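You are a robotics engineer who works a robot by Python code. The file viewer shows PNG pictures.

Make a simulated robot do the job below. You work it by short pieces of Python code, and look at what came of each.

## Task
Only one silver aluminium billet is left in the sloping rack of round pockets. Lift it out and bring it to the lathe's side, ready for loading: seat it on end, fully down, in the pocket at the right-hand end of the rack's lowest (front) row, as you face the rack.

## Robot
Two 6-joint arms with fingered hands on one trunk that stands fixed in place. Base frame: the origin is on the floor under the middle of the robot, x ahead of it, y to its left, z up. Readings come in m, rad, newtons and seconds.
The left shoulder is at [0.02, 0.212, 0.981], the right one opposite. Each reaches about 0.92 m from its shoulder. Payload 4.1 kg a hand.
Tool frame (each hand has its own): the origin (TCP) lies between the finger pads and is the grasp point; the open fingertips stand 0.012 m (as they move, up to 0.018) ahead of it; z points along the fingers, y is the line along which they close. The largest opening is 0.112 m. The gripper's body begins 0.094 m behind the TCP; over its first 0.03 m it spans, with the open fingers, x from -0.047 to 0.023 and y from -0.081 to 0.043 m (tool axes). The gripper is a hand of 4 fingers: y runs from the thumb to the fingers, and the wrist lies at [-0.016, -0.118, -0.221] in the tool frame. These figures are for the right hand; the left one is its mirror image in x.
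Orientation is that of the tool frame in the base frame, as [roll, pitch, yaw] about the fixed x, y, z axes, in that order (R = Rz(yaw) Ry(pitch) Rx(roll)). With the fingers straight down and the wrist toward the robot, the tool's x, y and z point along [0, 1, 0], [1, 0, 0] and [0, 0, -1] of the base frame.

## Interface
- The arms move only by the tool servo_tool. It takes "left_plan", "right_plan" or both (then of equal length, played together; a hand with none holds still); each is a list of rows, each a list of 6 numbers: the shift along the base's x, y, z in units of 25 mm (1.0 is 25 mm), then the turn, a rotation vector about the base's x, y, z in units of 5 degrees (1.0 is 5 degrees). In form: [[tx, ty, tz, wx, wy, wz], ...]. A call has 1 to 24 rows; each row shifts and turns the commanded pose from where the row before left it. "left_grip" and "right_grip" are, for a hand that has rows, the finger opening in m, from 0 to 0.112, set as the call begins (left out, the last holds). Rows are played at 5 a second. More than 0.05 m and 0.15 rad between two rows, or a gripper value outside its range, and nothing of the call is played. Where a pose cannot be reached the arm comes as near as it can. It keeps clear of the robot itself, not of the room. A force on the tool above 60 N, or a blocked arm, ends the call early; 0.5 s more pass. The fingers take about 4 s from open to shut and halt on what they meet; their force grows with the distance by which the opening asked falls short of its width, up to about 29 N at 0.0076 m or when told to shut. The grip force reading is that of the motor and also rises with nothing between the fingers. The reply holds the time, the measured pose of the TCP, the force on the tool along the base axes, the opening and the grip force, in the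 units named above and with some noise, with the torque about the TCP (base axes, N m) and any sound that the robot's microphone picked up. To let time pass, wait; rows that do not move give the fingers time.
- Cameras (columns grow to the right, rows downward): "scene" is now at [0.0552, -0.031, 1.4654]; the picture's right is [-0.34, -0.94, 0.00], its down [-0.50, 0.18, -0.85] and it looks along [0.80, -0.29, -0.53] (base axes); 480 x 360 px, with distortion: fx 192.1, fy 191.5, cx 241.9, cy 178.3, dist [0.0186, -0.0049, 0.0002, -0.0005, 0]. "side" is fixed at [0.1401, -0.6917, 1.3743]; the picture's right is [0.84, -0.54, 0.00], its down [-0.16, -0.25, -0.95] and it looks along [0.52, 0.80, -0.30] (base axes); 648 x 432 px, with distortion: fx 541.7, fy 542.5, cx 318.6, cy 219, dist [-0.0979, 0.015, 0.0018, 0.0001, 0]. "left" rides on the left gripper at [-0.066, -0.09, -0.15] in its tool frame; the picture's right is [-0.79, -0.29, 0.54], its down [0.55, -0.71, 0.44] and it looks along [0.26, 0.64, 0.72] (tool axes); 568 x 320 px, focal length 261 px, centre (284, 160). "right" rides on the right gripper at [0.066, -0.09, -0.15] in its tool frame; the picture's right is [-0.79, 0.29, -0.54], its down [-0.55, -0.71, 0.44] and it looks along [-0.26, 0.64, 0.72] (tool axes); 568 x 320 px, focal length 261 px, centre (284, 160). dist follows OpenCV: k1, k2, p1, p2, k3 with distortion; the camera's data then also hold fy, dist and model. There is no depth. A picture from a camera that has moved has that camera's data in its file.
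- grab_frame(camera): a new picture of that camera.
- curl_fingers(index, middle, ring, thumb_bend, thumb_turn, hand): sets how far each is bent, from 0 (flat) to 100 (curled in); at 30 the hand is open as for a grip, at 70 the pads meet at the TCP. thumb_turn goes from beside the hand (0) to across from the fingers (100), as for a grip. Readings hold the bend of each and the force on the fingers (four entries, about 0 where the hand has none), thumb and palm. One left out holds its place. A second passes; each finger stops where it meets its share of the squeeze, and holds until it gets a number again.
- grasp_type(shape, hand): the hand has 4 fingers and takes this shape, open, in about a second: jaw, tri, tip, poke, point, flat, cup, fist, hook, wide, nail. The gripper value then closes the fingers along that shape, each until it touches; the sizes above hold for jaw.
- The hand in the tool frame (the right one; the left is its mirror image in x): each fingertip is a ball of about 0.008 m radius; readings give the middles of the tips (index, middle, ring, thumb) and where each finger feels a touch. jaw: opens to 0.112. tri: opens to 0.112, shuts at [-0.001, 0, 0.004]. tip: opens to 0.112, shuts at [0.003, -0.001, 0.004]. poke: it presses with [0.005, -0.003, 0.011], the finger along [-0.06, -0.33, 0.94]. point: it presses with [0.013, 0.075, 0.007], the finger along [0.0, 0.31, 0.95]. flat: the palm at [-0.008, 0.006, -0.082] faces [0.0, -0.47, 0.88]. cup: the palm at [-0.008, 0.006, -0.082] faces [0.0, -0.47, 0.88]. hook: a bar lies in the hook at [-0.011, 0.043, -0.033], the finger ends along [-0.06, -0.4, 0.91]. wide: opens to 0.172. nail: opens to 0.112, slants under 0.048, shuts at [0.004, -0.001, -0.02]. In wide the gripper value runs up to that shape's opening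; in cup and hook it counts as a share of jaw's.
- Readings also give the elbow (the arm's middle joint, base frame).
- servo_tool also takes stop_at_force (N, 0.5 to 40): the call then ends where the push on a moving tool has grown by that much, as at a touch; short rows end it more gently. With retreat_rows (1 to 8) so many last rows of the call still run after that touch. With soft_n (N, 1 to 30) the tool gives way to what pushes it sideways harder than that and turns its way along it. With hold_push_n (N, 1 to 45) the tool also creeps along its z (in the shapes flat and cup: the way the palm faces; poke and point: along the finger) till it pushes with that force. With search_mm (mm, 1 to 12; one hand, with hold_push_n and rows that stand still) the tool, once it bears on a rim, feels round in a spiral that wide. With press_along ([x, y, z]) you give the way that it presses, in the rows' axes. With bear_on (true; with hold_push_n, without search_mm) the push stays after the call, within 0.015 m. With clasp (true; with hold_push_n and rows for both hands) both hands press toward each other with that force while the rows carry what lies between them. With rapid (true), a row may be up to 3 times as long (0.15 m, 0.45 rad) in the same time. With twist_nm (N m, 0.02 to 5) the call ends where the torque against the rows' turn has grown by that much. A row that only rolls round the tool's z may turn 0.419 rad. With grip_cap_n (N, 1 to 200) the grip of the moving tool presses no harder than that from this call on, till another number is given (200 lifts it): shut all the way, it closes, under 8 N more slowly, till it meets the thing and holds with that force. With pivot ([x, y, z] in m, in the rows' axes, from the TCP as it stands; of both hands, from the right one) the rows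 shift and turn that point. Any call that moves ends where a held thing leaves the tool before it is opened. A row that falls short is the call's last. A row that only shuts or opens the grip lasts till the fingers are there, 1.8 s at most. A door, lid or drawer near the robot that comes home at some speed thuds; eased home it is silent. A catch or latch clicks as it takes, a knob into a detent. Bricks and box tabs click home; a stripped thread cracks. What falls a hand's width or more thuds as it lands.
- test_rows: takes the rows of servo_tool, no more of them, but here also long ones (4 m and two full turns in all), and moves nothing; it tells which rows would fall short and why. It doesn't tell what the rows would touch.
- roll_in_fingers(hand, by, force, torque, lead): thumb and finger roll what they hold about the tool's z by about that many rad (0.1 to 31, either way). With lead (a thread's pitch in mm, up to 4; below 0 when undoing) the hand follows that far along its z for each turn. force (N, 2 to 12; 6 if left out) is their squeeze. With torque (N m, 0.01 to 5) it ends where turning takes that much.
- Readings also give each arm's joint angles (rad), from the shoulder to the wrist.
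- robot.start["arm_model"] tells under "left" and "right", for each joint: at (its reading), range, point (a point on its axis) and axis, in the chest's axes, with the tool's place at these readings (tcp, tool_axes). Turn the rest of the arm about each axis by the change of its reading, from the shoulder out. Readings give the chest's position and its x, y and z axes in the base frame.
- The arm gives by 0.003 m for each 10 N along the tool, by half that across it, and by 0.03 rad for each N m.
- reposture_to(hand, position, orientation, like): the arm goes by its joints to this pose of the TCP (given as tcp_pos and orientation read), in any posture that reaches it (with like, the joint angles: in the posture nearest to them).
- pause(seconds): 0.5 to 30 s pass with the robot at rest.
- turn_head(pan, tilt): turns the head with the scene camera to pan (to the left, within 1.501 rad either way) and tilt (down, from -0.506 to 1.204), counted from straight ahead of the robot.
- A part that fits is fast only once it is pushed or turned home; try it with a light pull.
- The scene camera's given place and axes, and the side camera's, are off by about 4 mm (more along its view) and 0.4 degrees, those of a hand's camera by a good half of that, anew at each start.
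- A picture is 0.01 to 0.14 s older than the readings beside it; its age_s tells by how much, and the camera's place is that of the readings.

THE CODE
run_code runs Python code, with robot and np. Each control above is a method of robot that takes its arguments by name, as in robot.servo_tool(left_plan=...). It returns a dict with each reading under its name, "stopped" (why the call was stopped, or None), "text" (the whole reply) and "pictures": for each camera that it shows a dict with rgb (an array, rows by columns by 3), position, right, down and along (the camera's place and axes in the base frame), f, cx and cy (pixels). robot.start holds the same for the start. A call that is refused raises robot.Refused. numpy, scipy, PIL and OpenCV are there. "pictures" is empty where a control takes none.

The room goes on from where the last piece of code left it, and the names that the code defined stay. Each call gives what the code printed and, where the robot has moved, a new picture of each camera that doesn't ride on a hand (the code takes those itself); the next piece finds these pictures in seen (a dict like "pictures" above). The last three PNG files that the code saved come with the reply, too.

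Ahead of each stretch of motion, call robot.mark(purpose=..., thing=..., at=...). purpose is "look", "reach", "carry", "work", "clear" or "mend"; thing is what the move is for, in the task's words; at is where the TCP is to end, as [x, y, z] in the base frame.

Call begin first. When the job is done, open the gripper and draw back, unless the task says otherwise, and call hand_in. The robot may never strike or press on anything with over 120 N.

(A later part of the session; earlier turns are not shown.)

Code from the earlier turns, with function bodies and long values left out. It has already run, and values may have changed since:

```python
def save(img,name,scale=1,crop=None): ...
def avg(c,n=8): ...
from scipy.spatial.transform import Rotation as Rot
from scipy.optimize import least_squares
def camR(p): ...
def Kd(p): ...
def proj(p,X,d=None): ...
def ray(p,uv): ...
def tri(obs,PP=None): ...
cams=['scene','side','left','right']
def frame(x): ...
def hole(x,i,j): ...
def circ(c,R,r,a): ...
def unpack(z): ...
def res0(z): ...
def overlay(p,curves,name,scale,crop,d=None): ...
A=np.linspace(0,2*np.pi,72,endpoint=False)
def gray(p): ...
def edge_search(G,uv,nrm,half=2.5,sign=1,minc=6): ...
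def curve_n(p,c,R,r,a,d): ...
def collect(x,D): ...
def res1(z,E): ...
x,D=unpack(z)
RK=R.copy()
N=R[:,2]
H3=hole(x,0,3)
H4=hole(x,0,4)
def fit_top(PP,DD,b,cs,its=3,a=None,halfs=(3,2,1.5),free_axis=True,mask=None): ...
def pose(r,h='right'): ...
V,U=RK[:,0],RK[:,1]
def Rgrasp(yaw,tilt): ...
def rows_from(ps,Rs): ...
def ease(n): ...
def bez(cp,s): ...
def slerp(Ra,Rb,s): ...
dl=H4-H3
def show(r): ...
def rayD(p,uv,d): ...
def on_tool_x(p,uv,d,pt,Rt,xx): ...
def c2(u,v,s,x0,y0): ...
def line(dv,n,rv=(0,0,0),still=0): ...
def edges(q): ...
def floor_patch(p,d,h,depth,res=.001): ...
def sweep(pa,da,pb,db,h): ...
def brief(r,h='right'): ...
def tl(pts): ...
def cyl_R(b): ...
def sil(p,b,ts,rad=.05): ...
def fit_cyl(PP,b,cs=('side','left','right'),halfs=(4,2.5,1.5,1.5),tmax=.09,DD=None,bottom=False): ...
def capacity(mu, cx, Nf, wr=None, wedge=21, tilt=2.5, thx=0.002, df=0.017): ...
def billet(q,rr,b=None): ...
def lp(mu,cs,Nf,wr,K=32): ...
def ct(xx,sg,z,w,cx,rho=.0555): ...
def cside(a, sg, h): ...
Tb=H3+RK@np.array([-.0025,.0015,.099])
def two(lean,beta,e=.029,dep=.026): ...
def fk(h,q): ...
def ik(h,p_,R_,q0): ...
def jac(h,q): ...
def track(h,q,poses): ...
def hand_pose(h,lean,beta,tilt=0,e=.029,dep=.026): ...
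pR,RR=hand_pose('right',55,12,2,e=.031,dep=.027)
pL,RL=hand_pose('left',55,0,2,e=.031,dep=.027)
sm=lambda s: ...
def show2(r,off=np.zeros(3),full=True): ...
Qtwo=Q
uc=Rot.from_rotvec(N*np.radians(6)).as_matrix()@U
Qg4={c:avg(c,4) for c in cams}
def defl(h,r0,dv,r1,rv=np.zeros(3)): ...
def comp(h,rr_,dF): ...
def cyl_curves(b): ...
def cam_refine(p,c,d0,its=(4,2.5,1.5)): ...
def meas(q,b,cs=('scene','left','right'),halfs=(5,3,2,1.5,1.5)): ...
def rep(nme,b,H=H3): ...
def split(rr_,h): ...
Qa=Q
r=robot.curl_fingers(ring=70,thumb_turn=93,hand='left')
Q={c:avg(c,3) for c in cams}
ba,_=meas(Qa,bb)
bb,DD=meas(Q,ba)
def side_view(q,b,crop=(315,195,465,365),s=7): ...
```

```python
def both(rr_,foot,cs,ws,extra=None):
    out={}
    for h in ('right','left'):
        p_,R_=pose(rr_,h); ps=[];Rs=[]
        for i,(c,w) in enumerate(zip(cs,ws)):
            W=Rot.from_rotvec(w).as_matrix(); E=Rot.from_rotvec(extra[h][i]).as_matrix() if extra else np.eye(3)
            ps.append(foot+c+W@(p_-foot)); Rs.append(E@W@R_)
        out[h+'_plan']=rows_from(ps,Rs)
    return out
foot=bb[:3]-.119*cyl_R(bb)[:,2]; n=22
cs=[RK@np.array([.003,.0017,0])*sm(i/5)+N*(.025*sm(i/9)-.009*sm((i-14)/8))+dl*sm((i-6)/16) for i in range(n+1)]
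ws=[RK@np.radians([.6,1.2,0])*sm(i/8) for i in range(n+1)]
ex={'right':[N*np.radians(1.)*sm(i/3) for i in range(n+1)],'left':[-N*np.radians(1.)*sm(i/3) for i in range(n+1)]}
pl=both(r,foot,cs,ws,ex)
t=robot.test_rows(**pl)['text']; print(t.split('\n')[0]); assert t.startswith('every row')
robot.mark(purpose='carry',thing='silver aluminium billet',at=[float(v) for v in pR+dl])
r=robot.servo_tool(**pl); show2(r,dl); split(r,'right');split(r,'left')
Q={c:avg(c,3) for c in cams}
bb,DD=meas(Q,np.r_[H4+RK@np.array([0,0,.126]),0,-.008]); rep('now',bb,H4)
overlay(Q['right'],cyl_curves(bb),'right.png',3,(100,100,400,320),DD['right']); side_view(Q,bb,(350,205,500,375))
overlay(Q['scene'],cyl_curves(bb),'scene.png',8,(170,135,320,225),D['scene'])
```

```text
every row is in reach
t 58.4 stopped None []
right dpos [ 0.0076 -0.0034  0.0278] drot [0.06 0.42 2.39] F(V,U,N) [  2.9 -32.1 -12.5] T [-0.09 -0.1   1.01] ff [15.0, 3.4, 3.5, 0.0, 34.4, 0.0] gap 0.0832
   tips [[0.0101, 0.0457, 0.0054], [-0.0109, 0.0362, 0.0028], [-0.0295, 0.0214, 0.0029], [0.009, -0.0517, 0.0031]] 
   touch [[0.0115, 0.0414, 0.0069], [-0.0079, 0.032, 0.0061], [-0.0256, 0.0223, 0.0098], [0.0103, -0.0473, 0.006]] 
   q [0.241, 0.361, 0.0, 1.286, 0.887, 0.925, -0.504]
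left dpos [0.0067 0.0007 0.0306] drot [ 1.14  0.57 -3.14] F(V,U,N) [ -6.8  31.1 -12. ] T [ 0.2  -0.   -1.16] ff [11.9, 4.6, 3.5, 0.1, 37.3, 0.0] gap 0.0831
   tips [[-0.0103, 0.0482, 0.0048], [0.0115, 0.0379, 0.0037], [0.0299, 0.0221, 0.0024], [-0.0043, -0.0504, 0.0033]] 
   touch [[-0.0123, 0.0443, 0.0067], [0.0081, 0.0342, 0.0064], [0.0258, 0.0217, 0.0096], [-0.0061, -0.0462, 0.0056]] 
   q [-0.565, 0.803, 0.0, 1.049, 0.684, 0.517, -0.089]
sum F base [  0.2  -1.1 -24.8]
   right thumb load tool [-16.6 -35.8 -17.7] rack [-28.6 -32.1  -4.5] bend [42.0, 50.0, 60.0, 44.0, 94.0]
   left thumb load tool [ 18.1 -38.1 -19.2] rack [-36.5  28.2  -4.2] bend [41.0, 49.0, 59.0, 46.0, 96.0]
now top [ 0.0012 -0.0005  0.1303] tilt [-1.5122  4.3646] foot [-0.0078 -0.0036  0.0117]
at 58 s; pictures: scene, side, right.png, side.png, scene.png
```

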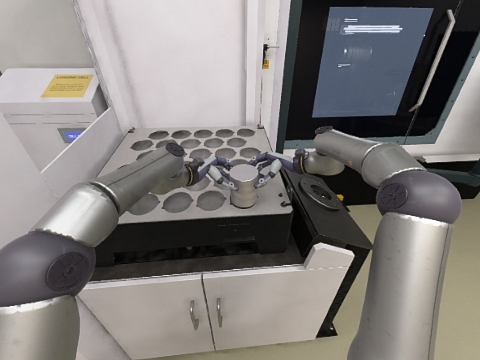

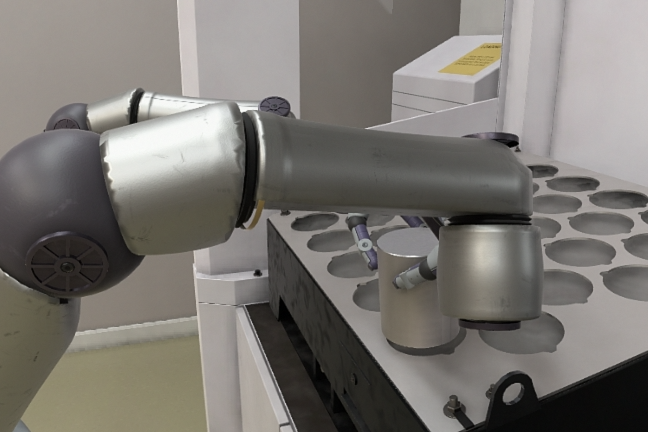

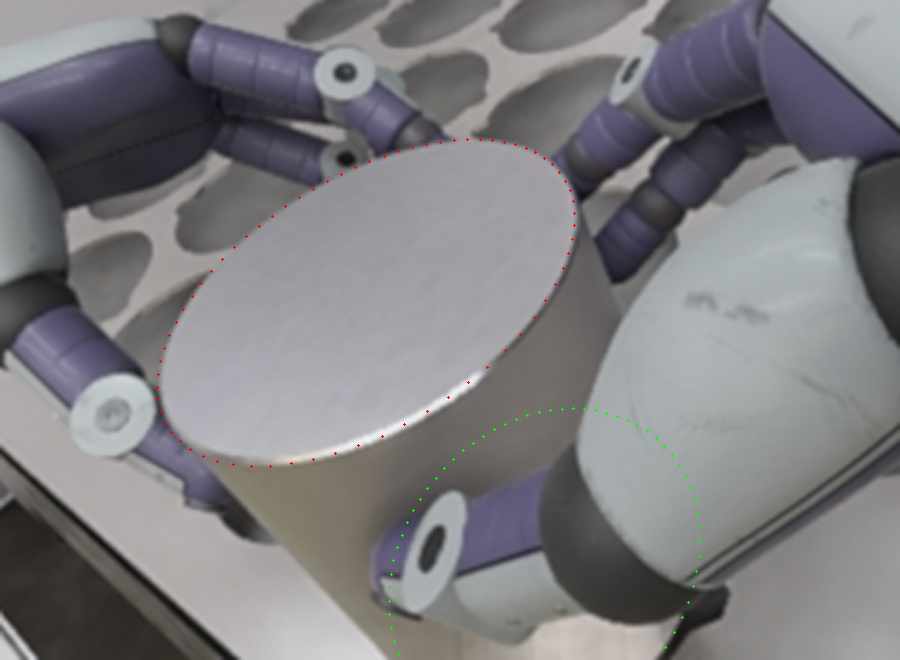

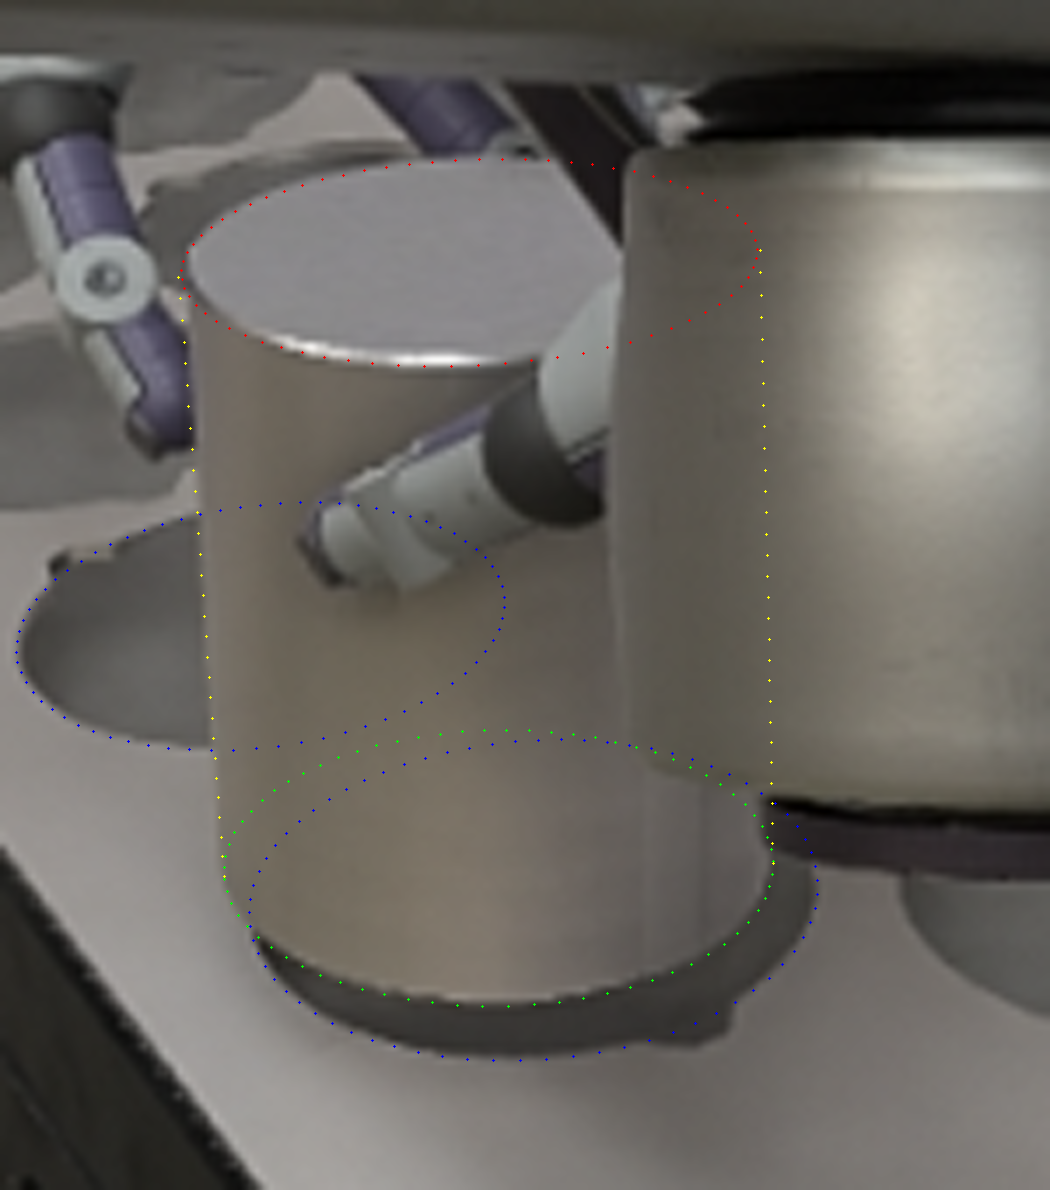

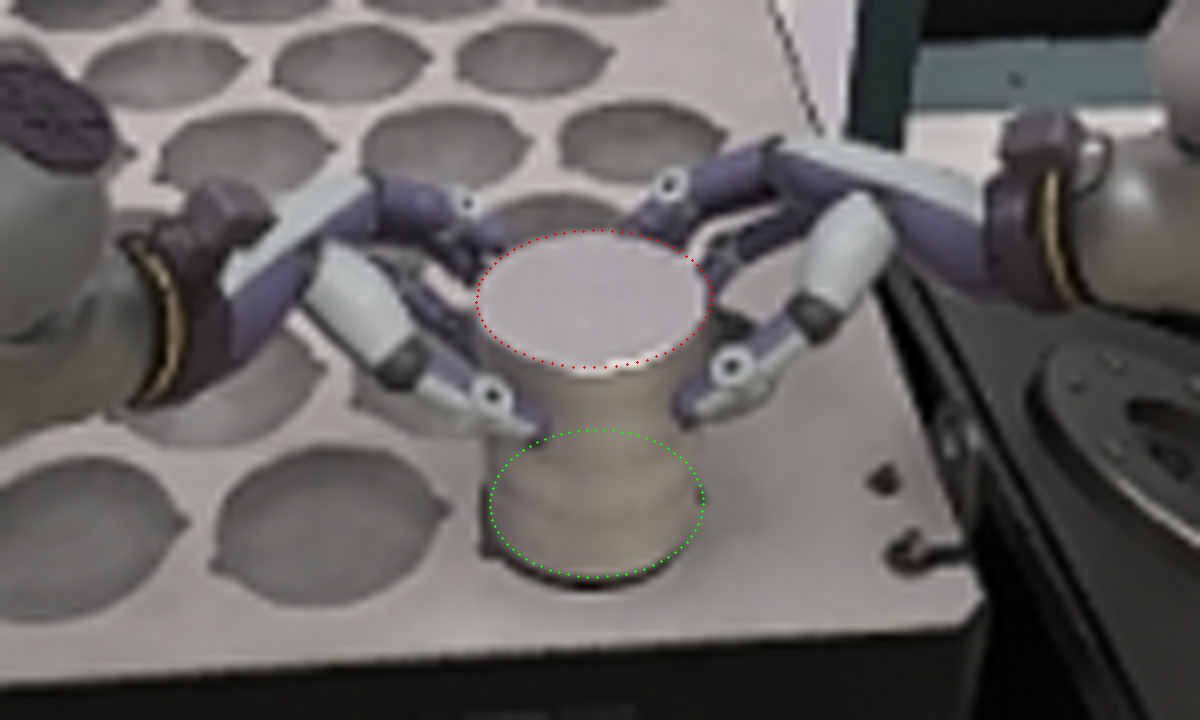

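```python
Q={c:avg(c,2) for c in cams}
b2,DD=meas(Q,bb,cs=cams); rep('with side',b2,H4); bb=b2
bias=np.radians([-.2,-.4])
foot=bb[:3]-.119*cyl_R(bb)[:,2]; fr=RK.T@(foot-H4); n=8
cs=[RK@np.array([-fr[0],-fr[1],0])*sm(i/7)+N*(.004-fr[2])*sm(i/8) for i in range(n+1)]
ws=[RK@np.r_[-(bb[3:]-bias),0]*sm(i/7) for i in range(n+1)]
pl=both(r,foot,cs,ws)
t=robot.test_rows(**pl)['text']; print(t.split('\n')[0]); assert t.startswith('every row')
r=robot.servo_tool(**pl); show2(r,dl); split(r,'right');split(r,'left')
Q={c:avg(c,3) for c in cams}
bb,DD=meas(Q,np.r_[H4+RK@np.array([0,0,.123]),0,-.005],cs=cams); rep('now',bb,H4)
overlay(Q['right'],cyl_curves(bb),'right.png',3,(100,100,400,320),DD['right']); side_view(Q,bb,(350,205,500,375))
overlay(Q['scene'],cyl_curves(bb),'scene.png',8,(170,135,320,225),D['scene'])
```

```text
with side top [ 0.0012 -0.0004  0.1304] tilt [-1.3718  4.3855] foot [-0.0079 -0.0033  0.0118]
every row is in reach
t 60.3 stopped None []
right dpos [ 0.0096 -0.0009  0.0209] drot [ 1.07 -3.96  2.36] F(V,U,N) [  2.  -31.6 -12.8] T [-0.15 -0.16  1.21] ff [13.6, 2.6, 3.4, 0.0, 36.1, 0.0] gap 0.0832
   tips [[0.0101, 0.0457, 0.0054], [-0.0109, 0.0362, 0.0028], [-0.0298, 0.0195, 0.0025], [0.0097, -0.0522, 0.0031]] 
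   touch [[0.0114, 0.042, 0.0071], [-0.0079, 0.0302, 0.0063], [-0.0263, 0.0208, 0.0107], [0.0112, -0.0487, 0.0052]] 
   q [0.269, 0.365, 0.0, 1.33, 0.998, 0.904, -0.672]
left dpos [0.0077 0.002  0.0247] drot [ 2.43 -3.77 -2.91] F(V,U,N) [ -5.6  31.5 -11.5] T [ 0.22  0.14 -1.17] ff [12.0, 4.6, 2.3, 0.0, 37.0, 0.1] gap 0.0831
   tips [[-0.0103, 0.0482, 0.0048], [0.0115, 0.0379, 0.0037], [0.0299, 0.0221, 0.0024], [-0.0043, -0.0504, 0.0033]] 
   touch [[-0.0122, 0.0442, 0.0064], [0.0078, 0.0322, 0.0072], [0.0265, 0.0226, 0.01], [-0.0074, -0.0456, 0.0059]] 
   q [-0.553, 0.791, 0.0, 1.101, 0.805, 0.452, -0.276]
sum F base [  0.7  -0.3 -24.5]
   right thumb load tool [-17.1 -37.5 -19.2] rack [-29.5 -33.9  -7. ] bend [42.0, 50.0, 60.0, 44.0, 93.0]
   left thumb load tool [ 17.3 -37.8 -20.3] rack [-36.   28.6  -5.1] bend [41.0, 49.0, 59.0, 46.0, 96.0]
now top [-0.0002  0.0004  0.1227] tilt [-0.5137  0.6019] foot [-0.0015 -0.0007  0.0038]
at 60 s; pictures: scene, side, right.png, side.png, scene.png
```

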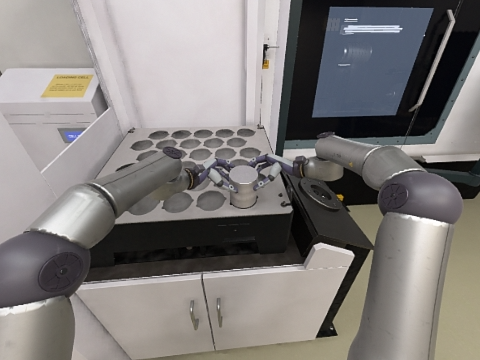

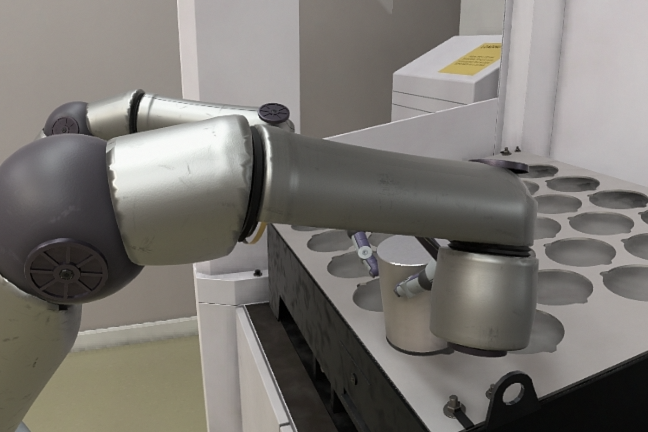

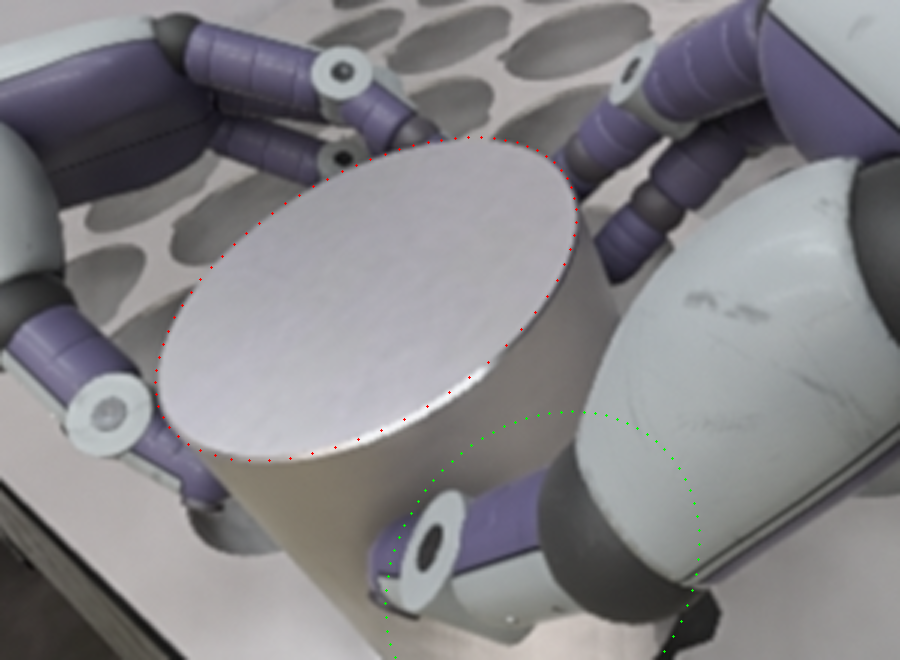

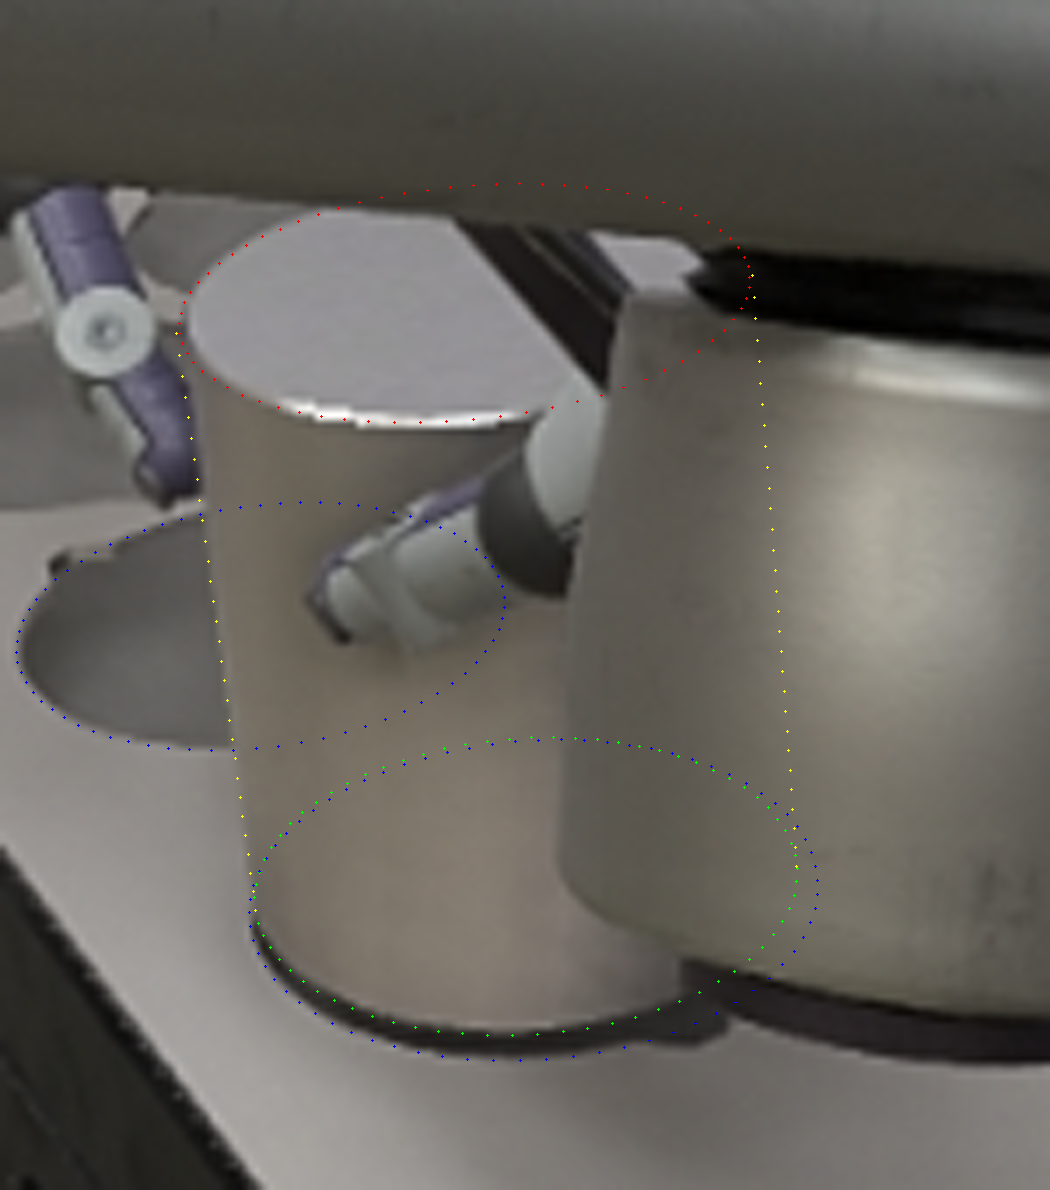

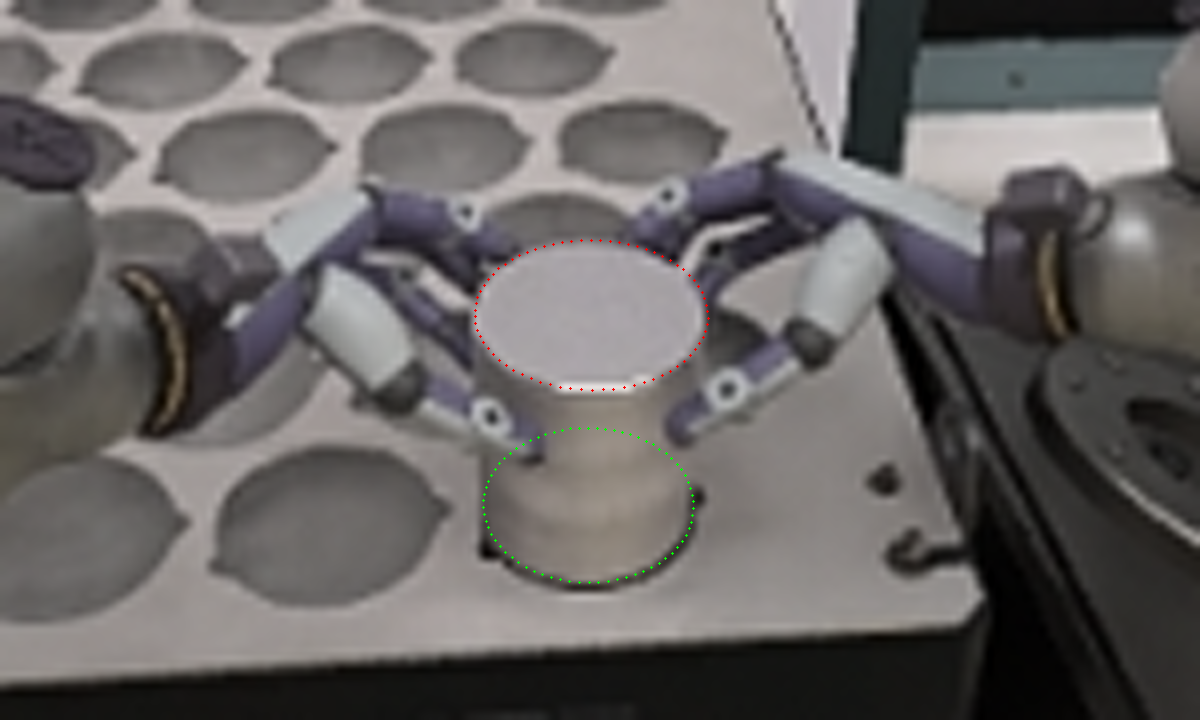

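```python
foot=bb[:3]-.119*cyl_R(bb)[:,2]; fr=RK.T@(foot-H4); n=12
cs=[RK@np.array([-fr[0],-fr[1],0])*sm(i/2.5)-N*.027*sm(i/12)-V*.0012*sm((i-6)/5) for i in range(n+1)]
ws=[RK@np.r_[-(bb[3:]-bias),0]*sm(i/3) for i in range(n+1)]
r=robot.servo_tool(**both(r,foot,cs,ws),stop_at_force=8); show2(r,dl)
Q={c:avg(c,3) for c in cams}
hN=np.mean([N@(pose(r,'right')[0]-pR),N@(pose(r,'left')[0]-pL)])
bb,DD=meas(Q,np.r_[H4+RK@np.array([-.001,0,.1+hN]),0,-.005],cs=cams); rep('now',bb,H4)
side_view(Q,bb,(350,205,500,375))
overlay(Q['scene'],cyl_curves(bb),'scene.png',8,(170,135,320,225),D['scene'])
```

```text
t 62.9 stopped None []
right dpos [ 0.0081 -0.0029 -0.0026] drot [ 1.52 -5.51  2.71] F(V,U,N) [  1.4 -31.6  -7.2] T [-0.12 -0.27  1.27] ff [12.8, 2.4, 3.4, 0.0, 35.4, 0.0] gap 0.0832
   tips [[0.0101, 0.0457, 0.0054], [-0.0107, 0.0354, 0.0026], [-0.0291, 0.0197, 0.0032], [0.0118, -0.0522, 0.0034]] 
   touch [[0.0114, 0.0424, 0.0064], [-0.0086, 0.0307, 0.0068], [-0.0263, 0.0195, 0.0099], [0.0123, -0.0487, 0.006]] 
   q [0.302, 0.396, 0.0, 1.361, 1.073, 0.902, -0.794]
left dpos [0.0058 0.0026 0.0006] drot [ 2.78 -5.31 -3.03] F(V,U,N) [-6.5 32.4 -5.2] T [ 0.24 -0.16 -1.26] ff [9.8, 3.7, 3.9, 0.0, 36.8, 0.0] gap 0.083
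   tips [[-0.0103, 0.0482, 0.0048], [0.0109, 0.037, 0.003], [0.0301, 0.02, 0.0029], [-0.0073, -0.0505, 0.0035]] 
   touch [[-0.0115, 0.0436, 0.0077], [0.0074, 0.0324, 0.0058], [0.0264, 0.0208, 0.0107], [-0.008, -0.0459, 0.0063]] 
   q [-0.527, 0.81, 0.0, 1.131, 0.939, 0.429, -0.45]
sum F base [ -2.6   1.5 -13.1]
now top [-0.0022  0.0006  0.1   ] tilt [-0.8569  0.2047] foot [-0.0026 -0.0011 -0.019 ]
at 63 s; pictures: scene, side, side.png, scene.png
```

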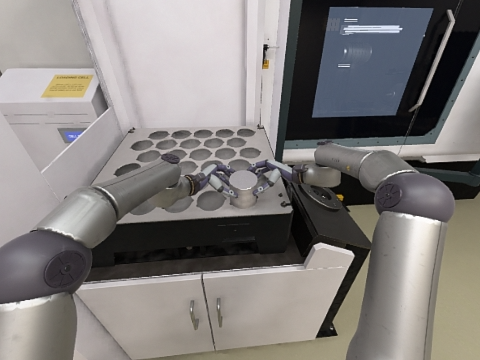

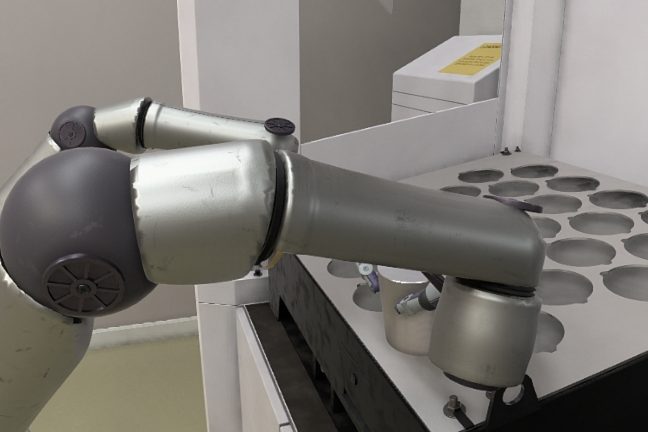

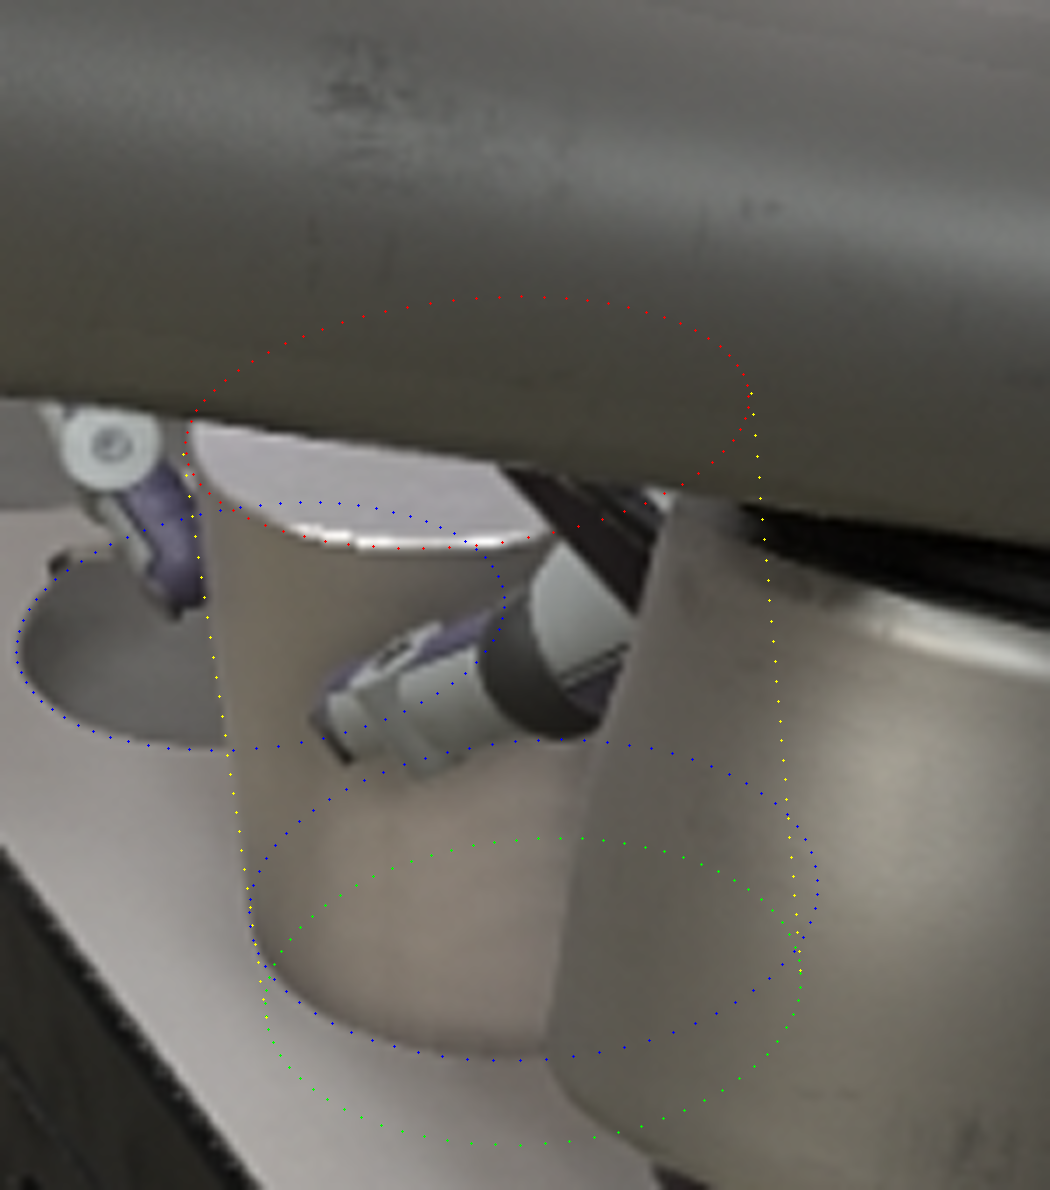

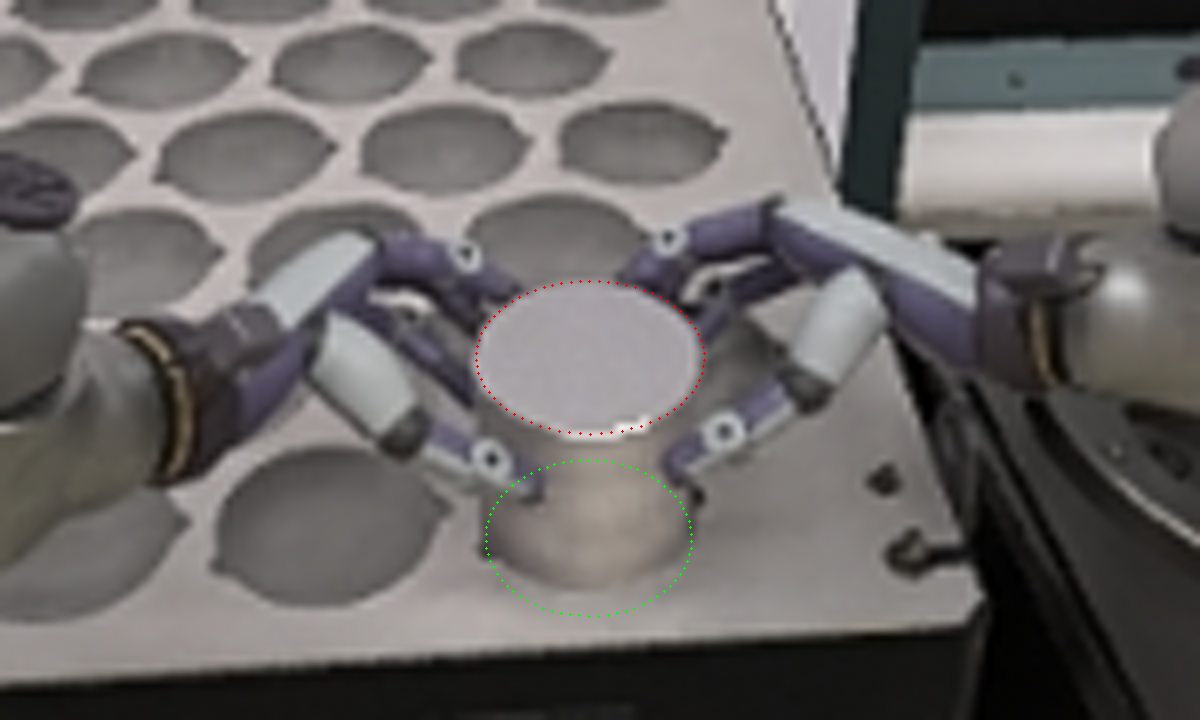

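```python
FR=RK.T@np.array(r['right_ft_force']); FL=RK.T@np.array(r['left_ft_force'])
cR=comp('right',r,[-FR[0],22,-FR[2]+1]); cL=comp('left',r,[-FL[0],-22,-FL[2]+1]); print(RK.T@cR[:3],RK.T@cL[:3])
r=robot.servo_tool(right_plan=line(cR[:3],5,rv=cR[3:]*.8),left_plan=line(cL[:3],5,rv=cL[3:]*.8)); show2(r,dl)
Q={c:avg(c,2) for c in cams}
bb,DD=meas(Q,bb,cs=cams); rep('now',bb,H4)
```

```text
[ 0.0026 -0.0107 -0.0057] [ 0.0039  0.0125 -0.0061]
t 64.4 stopped None []
right dpos [ 0.011  -0.0059 -0.0034] drot [ 1.4  -5.42  0.95] F(V,U,N) [  0.2 -17.2   1.7] T [-0.06 -0.1   0.53] ff [13.2, 2.4, 5.9, 0.1, 26.9, 0.0] gap 0.0813
   tips [[0.0104, 0.047, 0.005], [-0.0107, 0.0354, 0.0026], [-0.0296, 0.0166, 0.0033], [0.0145, -0.0499, 0.0029]] 
   touch [[0.0117, 0.0421, 0.0063], [-0.0082, 0.0308, 0.0074], [-0.0246, 0.0187, 0.0108], [0.0154, -0.0444, 0.006]] 
   q [0.307, 0.389, 0.0, 1.377, 1.091, 0.876, -0.803]
left dpos [ 0.0088  0.0088 -0.0039] drot [ 2.7  -5.57 -2.03] F(V,U,N) [-9.3 19.  -2.9] T [ 0.05 -0.39 -0.72] ff [9.0, 1.4, 1.5, 0.0, 27.0, 0.1] gap 0.0783
   tips [[-0.0101, 0.0465, 0.0059], [0.0113, 0.0332, 0.0033], [0.0284, 0.0102, 0.0024], [-0.0134, -0.0473, 0.0036]] 
   touch [[-0.0132, 0.042, 0.008], [0.0069, 0.0289, 0.0076], [0.0252, 0.0118, 0.0102], [-0.0149, -0.043, 0.0056]] 
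   q [-0.513, 0.813, 0.0, 1.136, 0.977, 0.419, -0.489]
sum F base [-7.9  4.  -2.8]
now top [0.0032 0.0007 0.1001] tilt [-0.2525  0.5875] foot [ 0.002   0.0001 -0.0189]
at 64 s; pictures: scene, side
```

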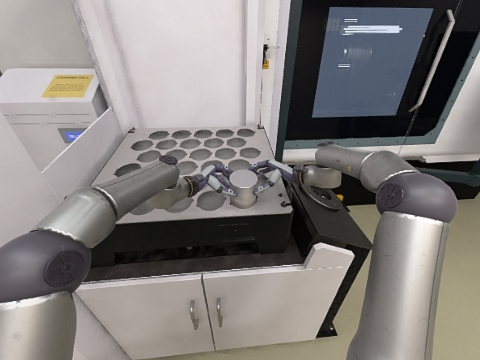

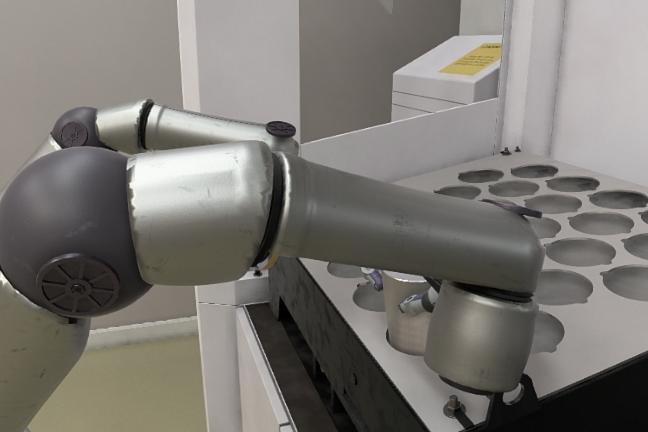

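```python
pl={}; n=16
for h,sg in (('right',-1),('left',1)):
    p_,R_=pose(r,h); out=sg*uc*.10+N*.10-V*.03
    ps=[p_+(sg*uc*.008-V*.004)*sm(i/4)+out*sm((i-4)/12) for i in range(n+1)]
    pl[h+'_plan']=rows_from(ps,[R_]*(n+1))
    if h=='right': pend=ps[-1]
t=robot.test_rows(**pl)['text']; print(t.split('\n')[0]); assert t.startswith('every row')
robot.mark(purpose='clear',thing='silver aluminium billet',at=[float(v) for v in pend])
r=robot.servo_tool(**pl,right_grip=0.112,left_grip=0.112); show2(r,dl); print([l for l in r['text'].split('\n') if not l.startswith(('left_','right_','chest','head','t:'))])
Q={c:avg(c,4) for c in cams}
bb,DD=meas(Q,np.r_[H4+RK@np.array([0,0,.0995]),0,-.005],cs=cams); rep('end',bb,H4)
side_view(Q,bb,(330,205,530,385),6)
overlay(Q['scene'],cyl_curves(bb)[:1],'scene.png',5,(50,100,330,280),D['scene'])
overlay(Q['left'],cyl_curves(bb)[:1],'left.png',2,(0,0,568,320),DD['left'])
```

```text
every row is in reach
t 68.0 stopped None []
right dpos [-0.0134 -0.1061  0.0941] drot [ 1.8  -5.01  0.19] F(V,U,N) [ 0.4  0.4 -0.7] T [-0.02 -0.01 -0.01] ff [0.0, 0.0, 0.0, 0.0, 0.0, 0.1] gap 0.1065
   tips [[0.0114, 0.0631, 0.0038], [-0.0106, 0.0639, 0.0047], [-0.0341, 0.0638, 0.0001], [0.0006, -0.064, 0.002]] 
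   touch None 
   q [0.459, 0.248, 0.0, 1.196, 0.969, 1.168, -0.56]
left dpos [-0.0351  0.1083  0.0962] drot [ 2.37 -4.79 -0.63] F(V,U,N) [-0.2 -0.1  0.2] T [0.01 0.   0.01] ff [0.0, 0.0, 0.1, 0.1, 0.1, 0.1] gap 0.1116
   tips [[-0.0121, 0.0614, 0.0041], [0.0105, 0.0635, 0.0037], [0.0346, 0.0633, -0.0002], [0.0, -0.0644, 0.0012]] 
   touch None 
   q [-0.436, 0.517, 0.0, 1.279, 0.803, 0.56, -0.302]
sum F base [ 0.4  0.2 -0.4]
["left joints allow a turn about the tool's z of: [1.396, -0.175]", "right joints allow a turn about the tool's z of: [1.745, -1.222]"]
end top [0.0014 0.0014 0.0996] tilt [-0.2292 -0.1086] foot [ 0.0016  0.0009 -0.0194]
at 68 s; pictures: scene, side, side.png, scene.png, left.png
```

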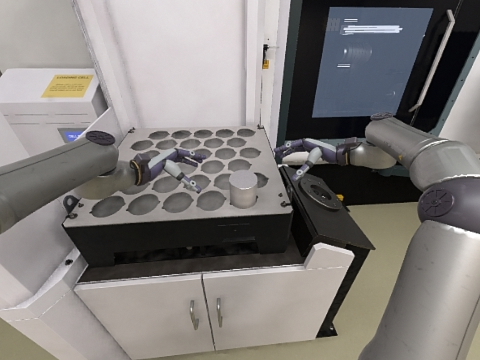

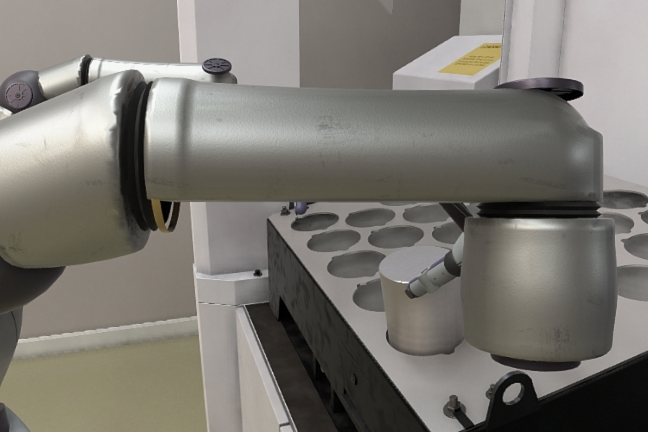

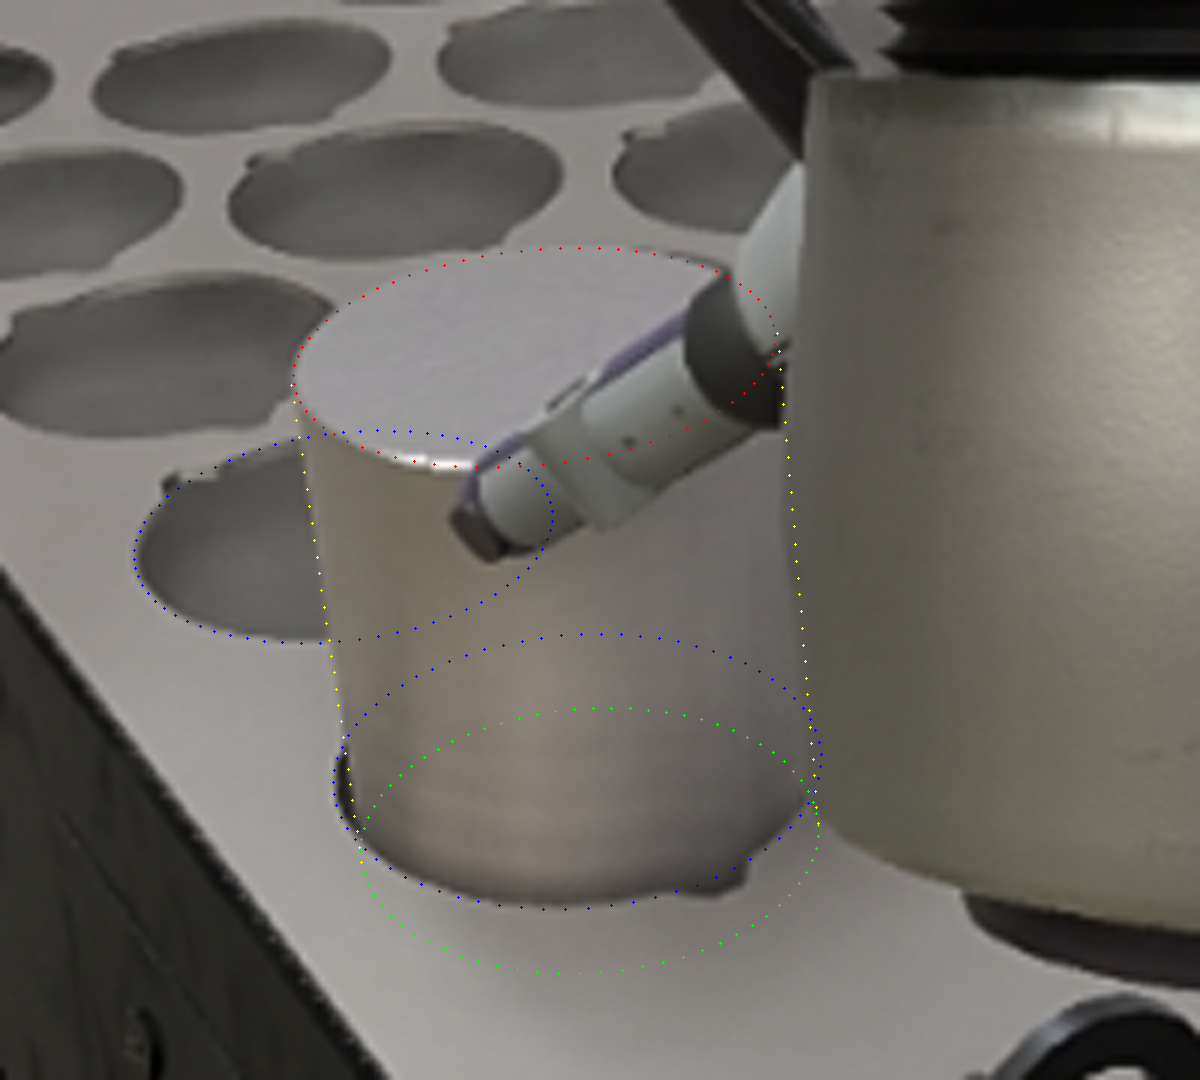

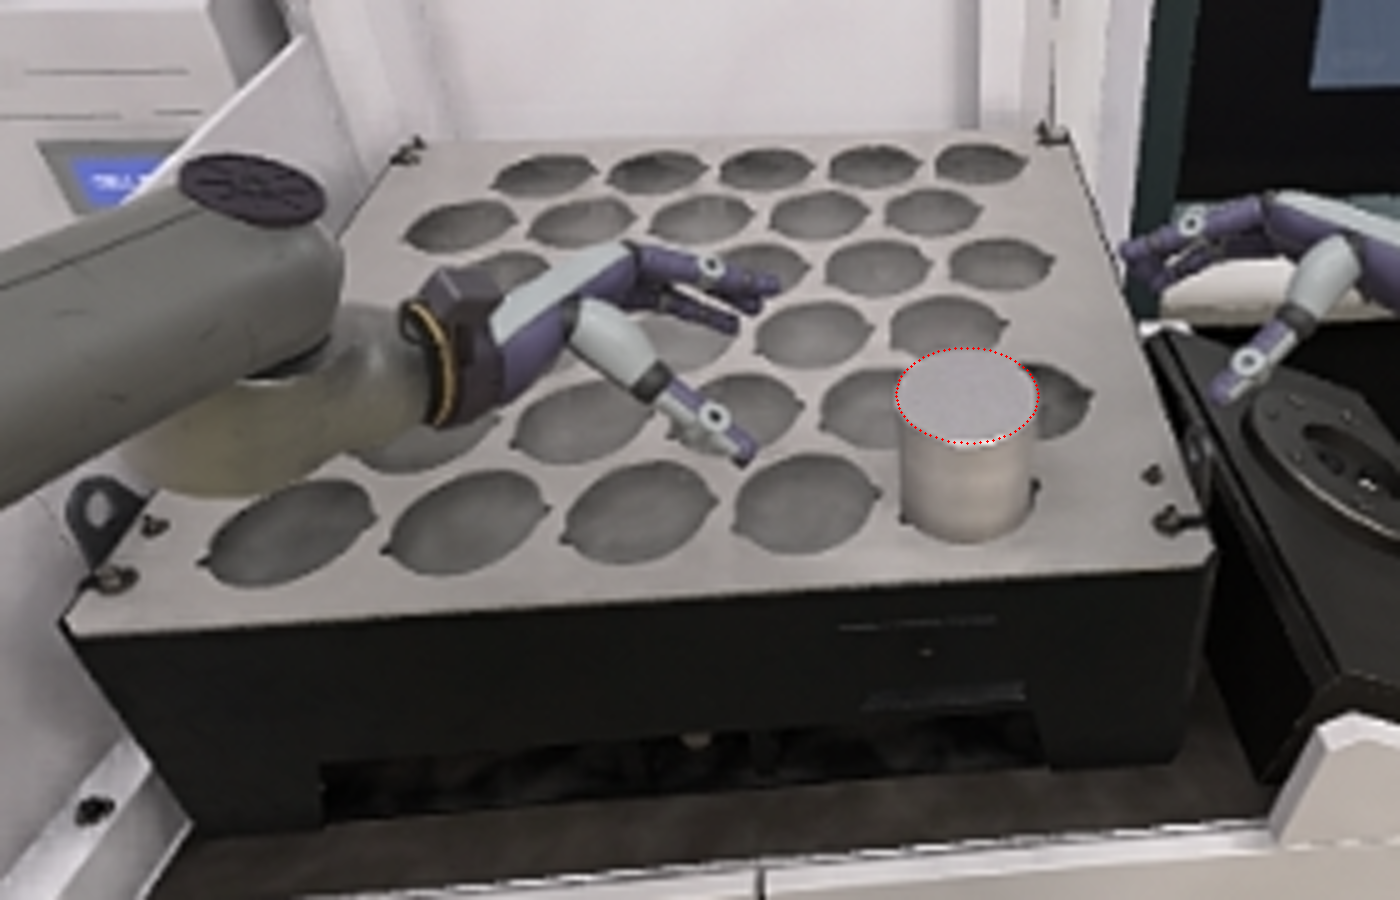

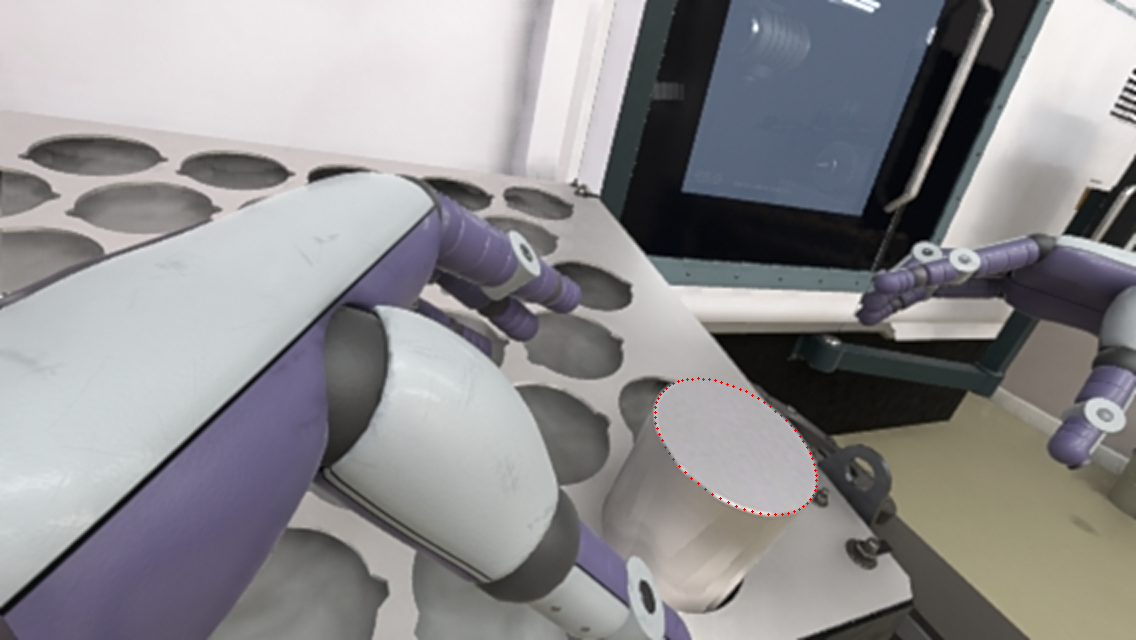

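Request:
hand_in()

```text
Handed in.
```

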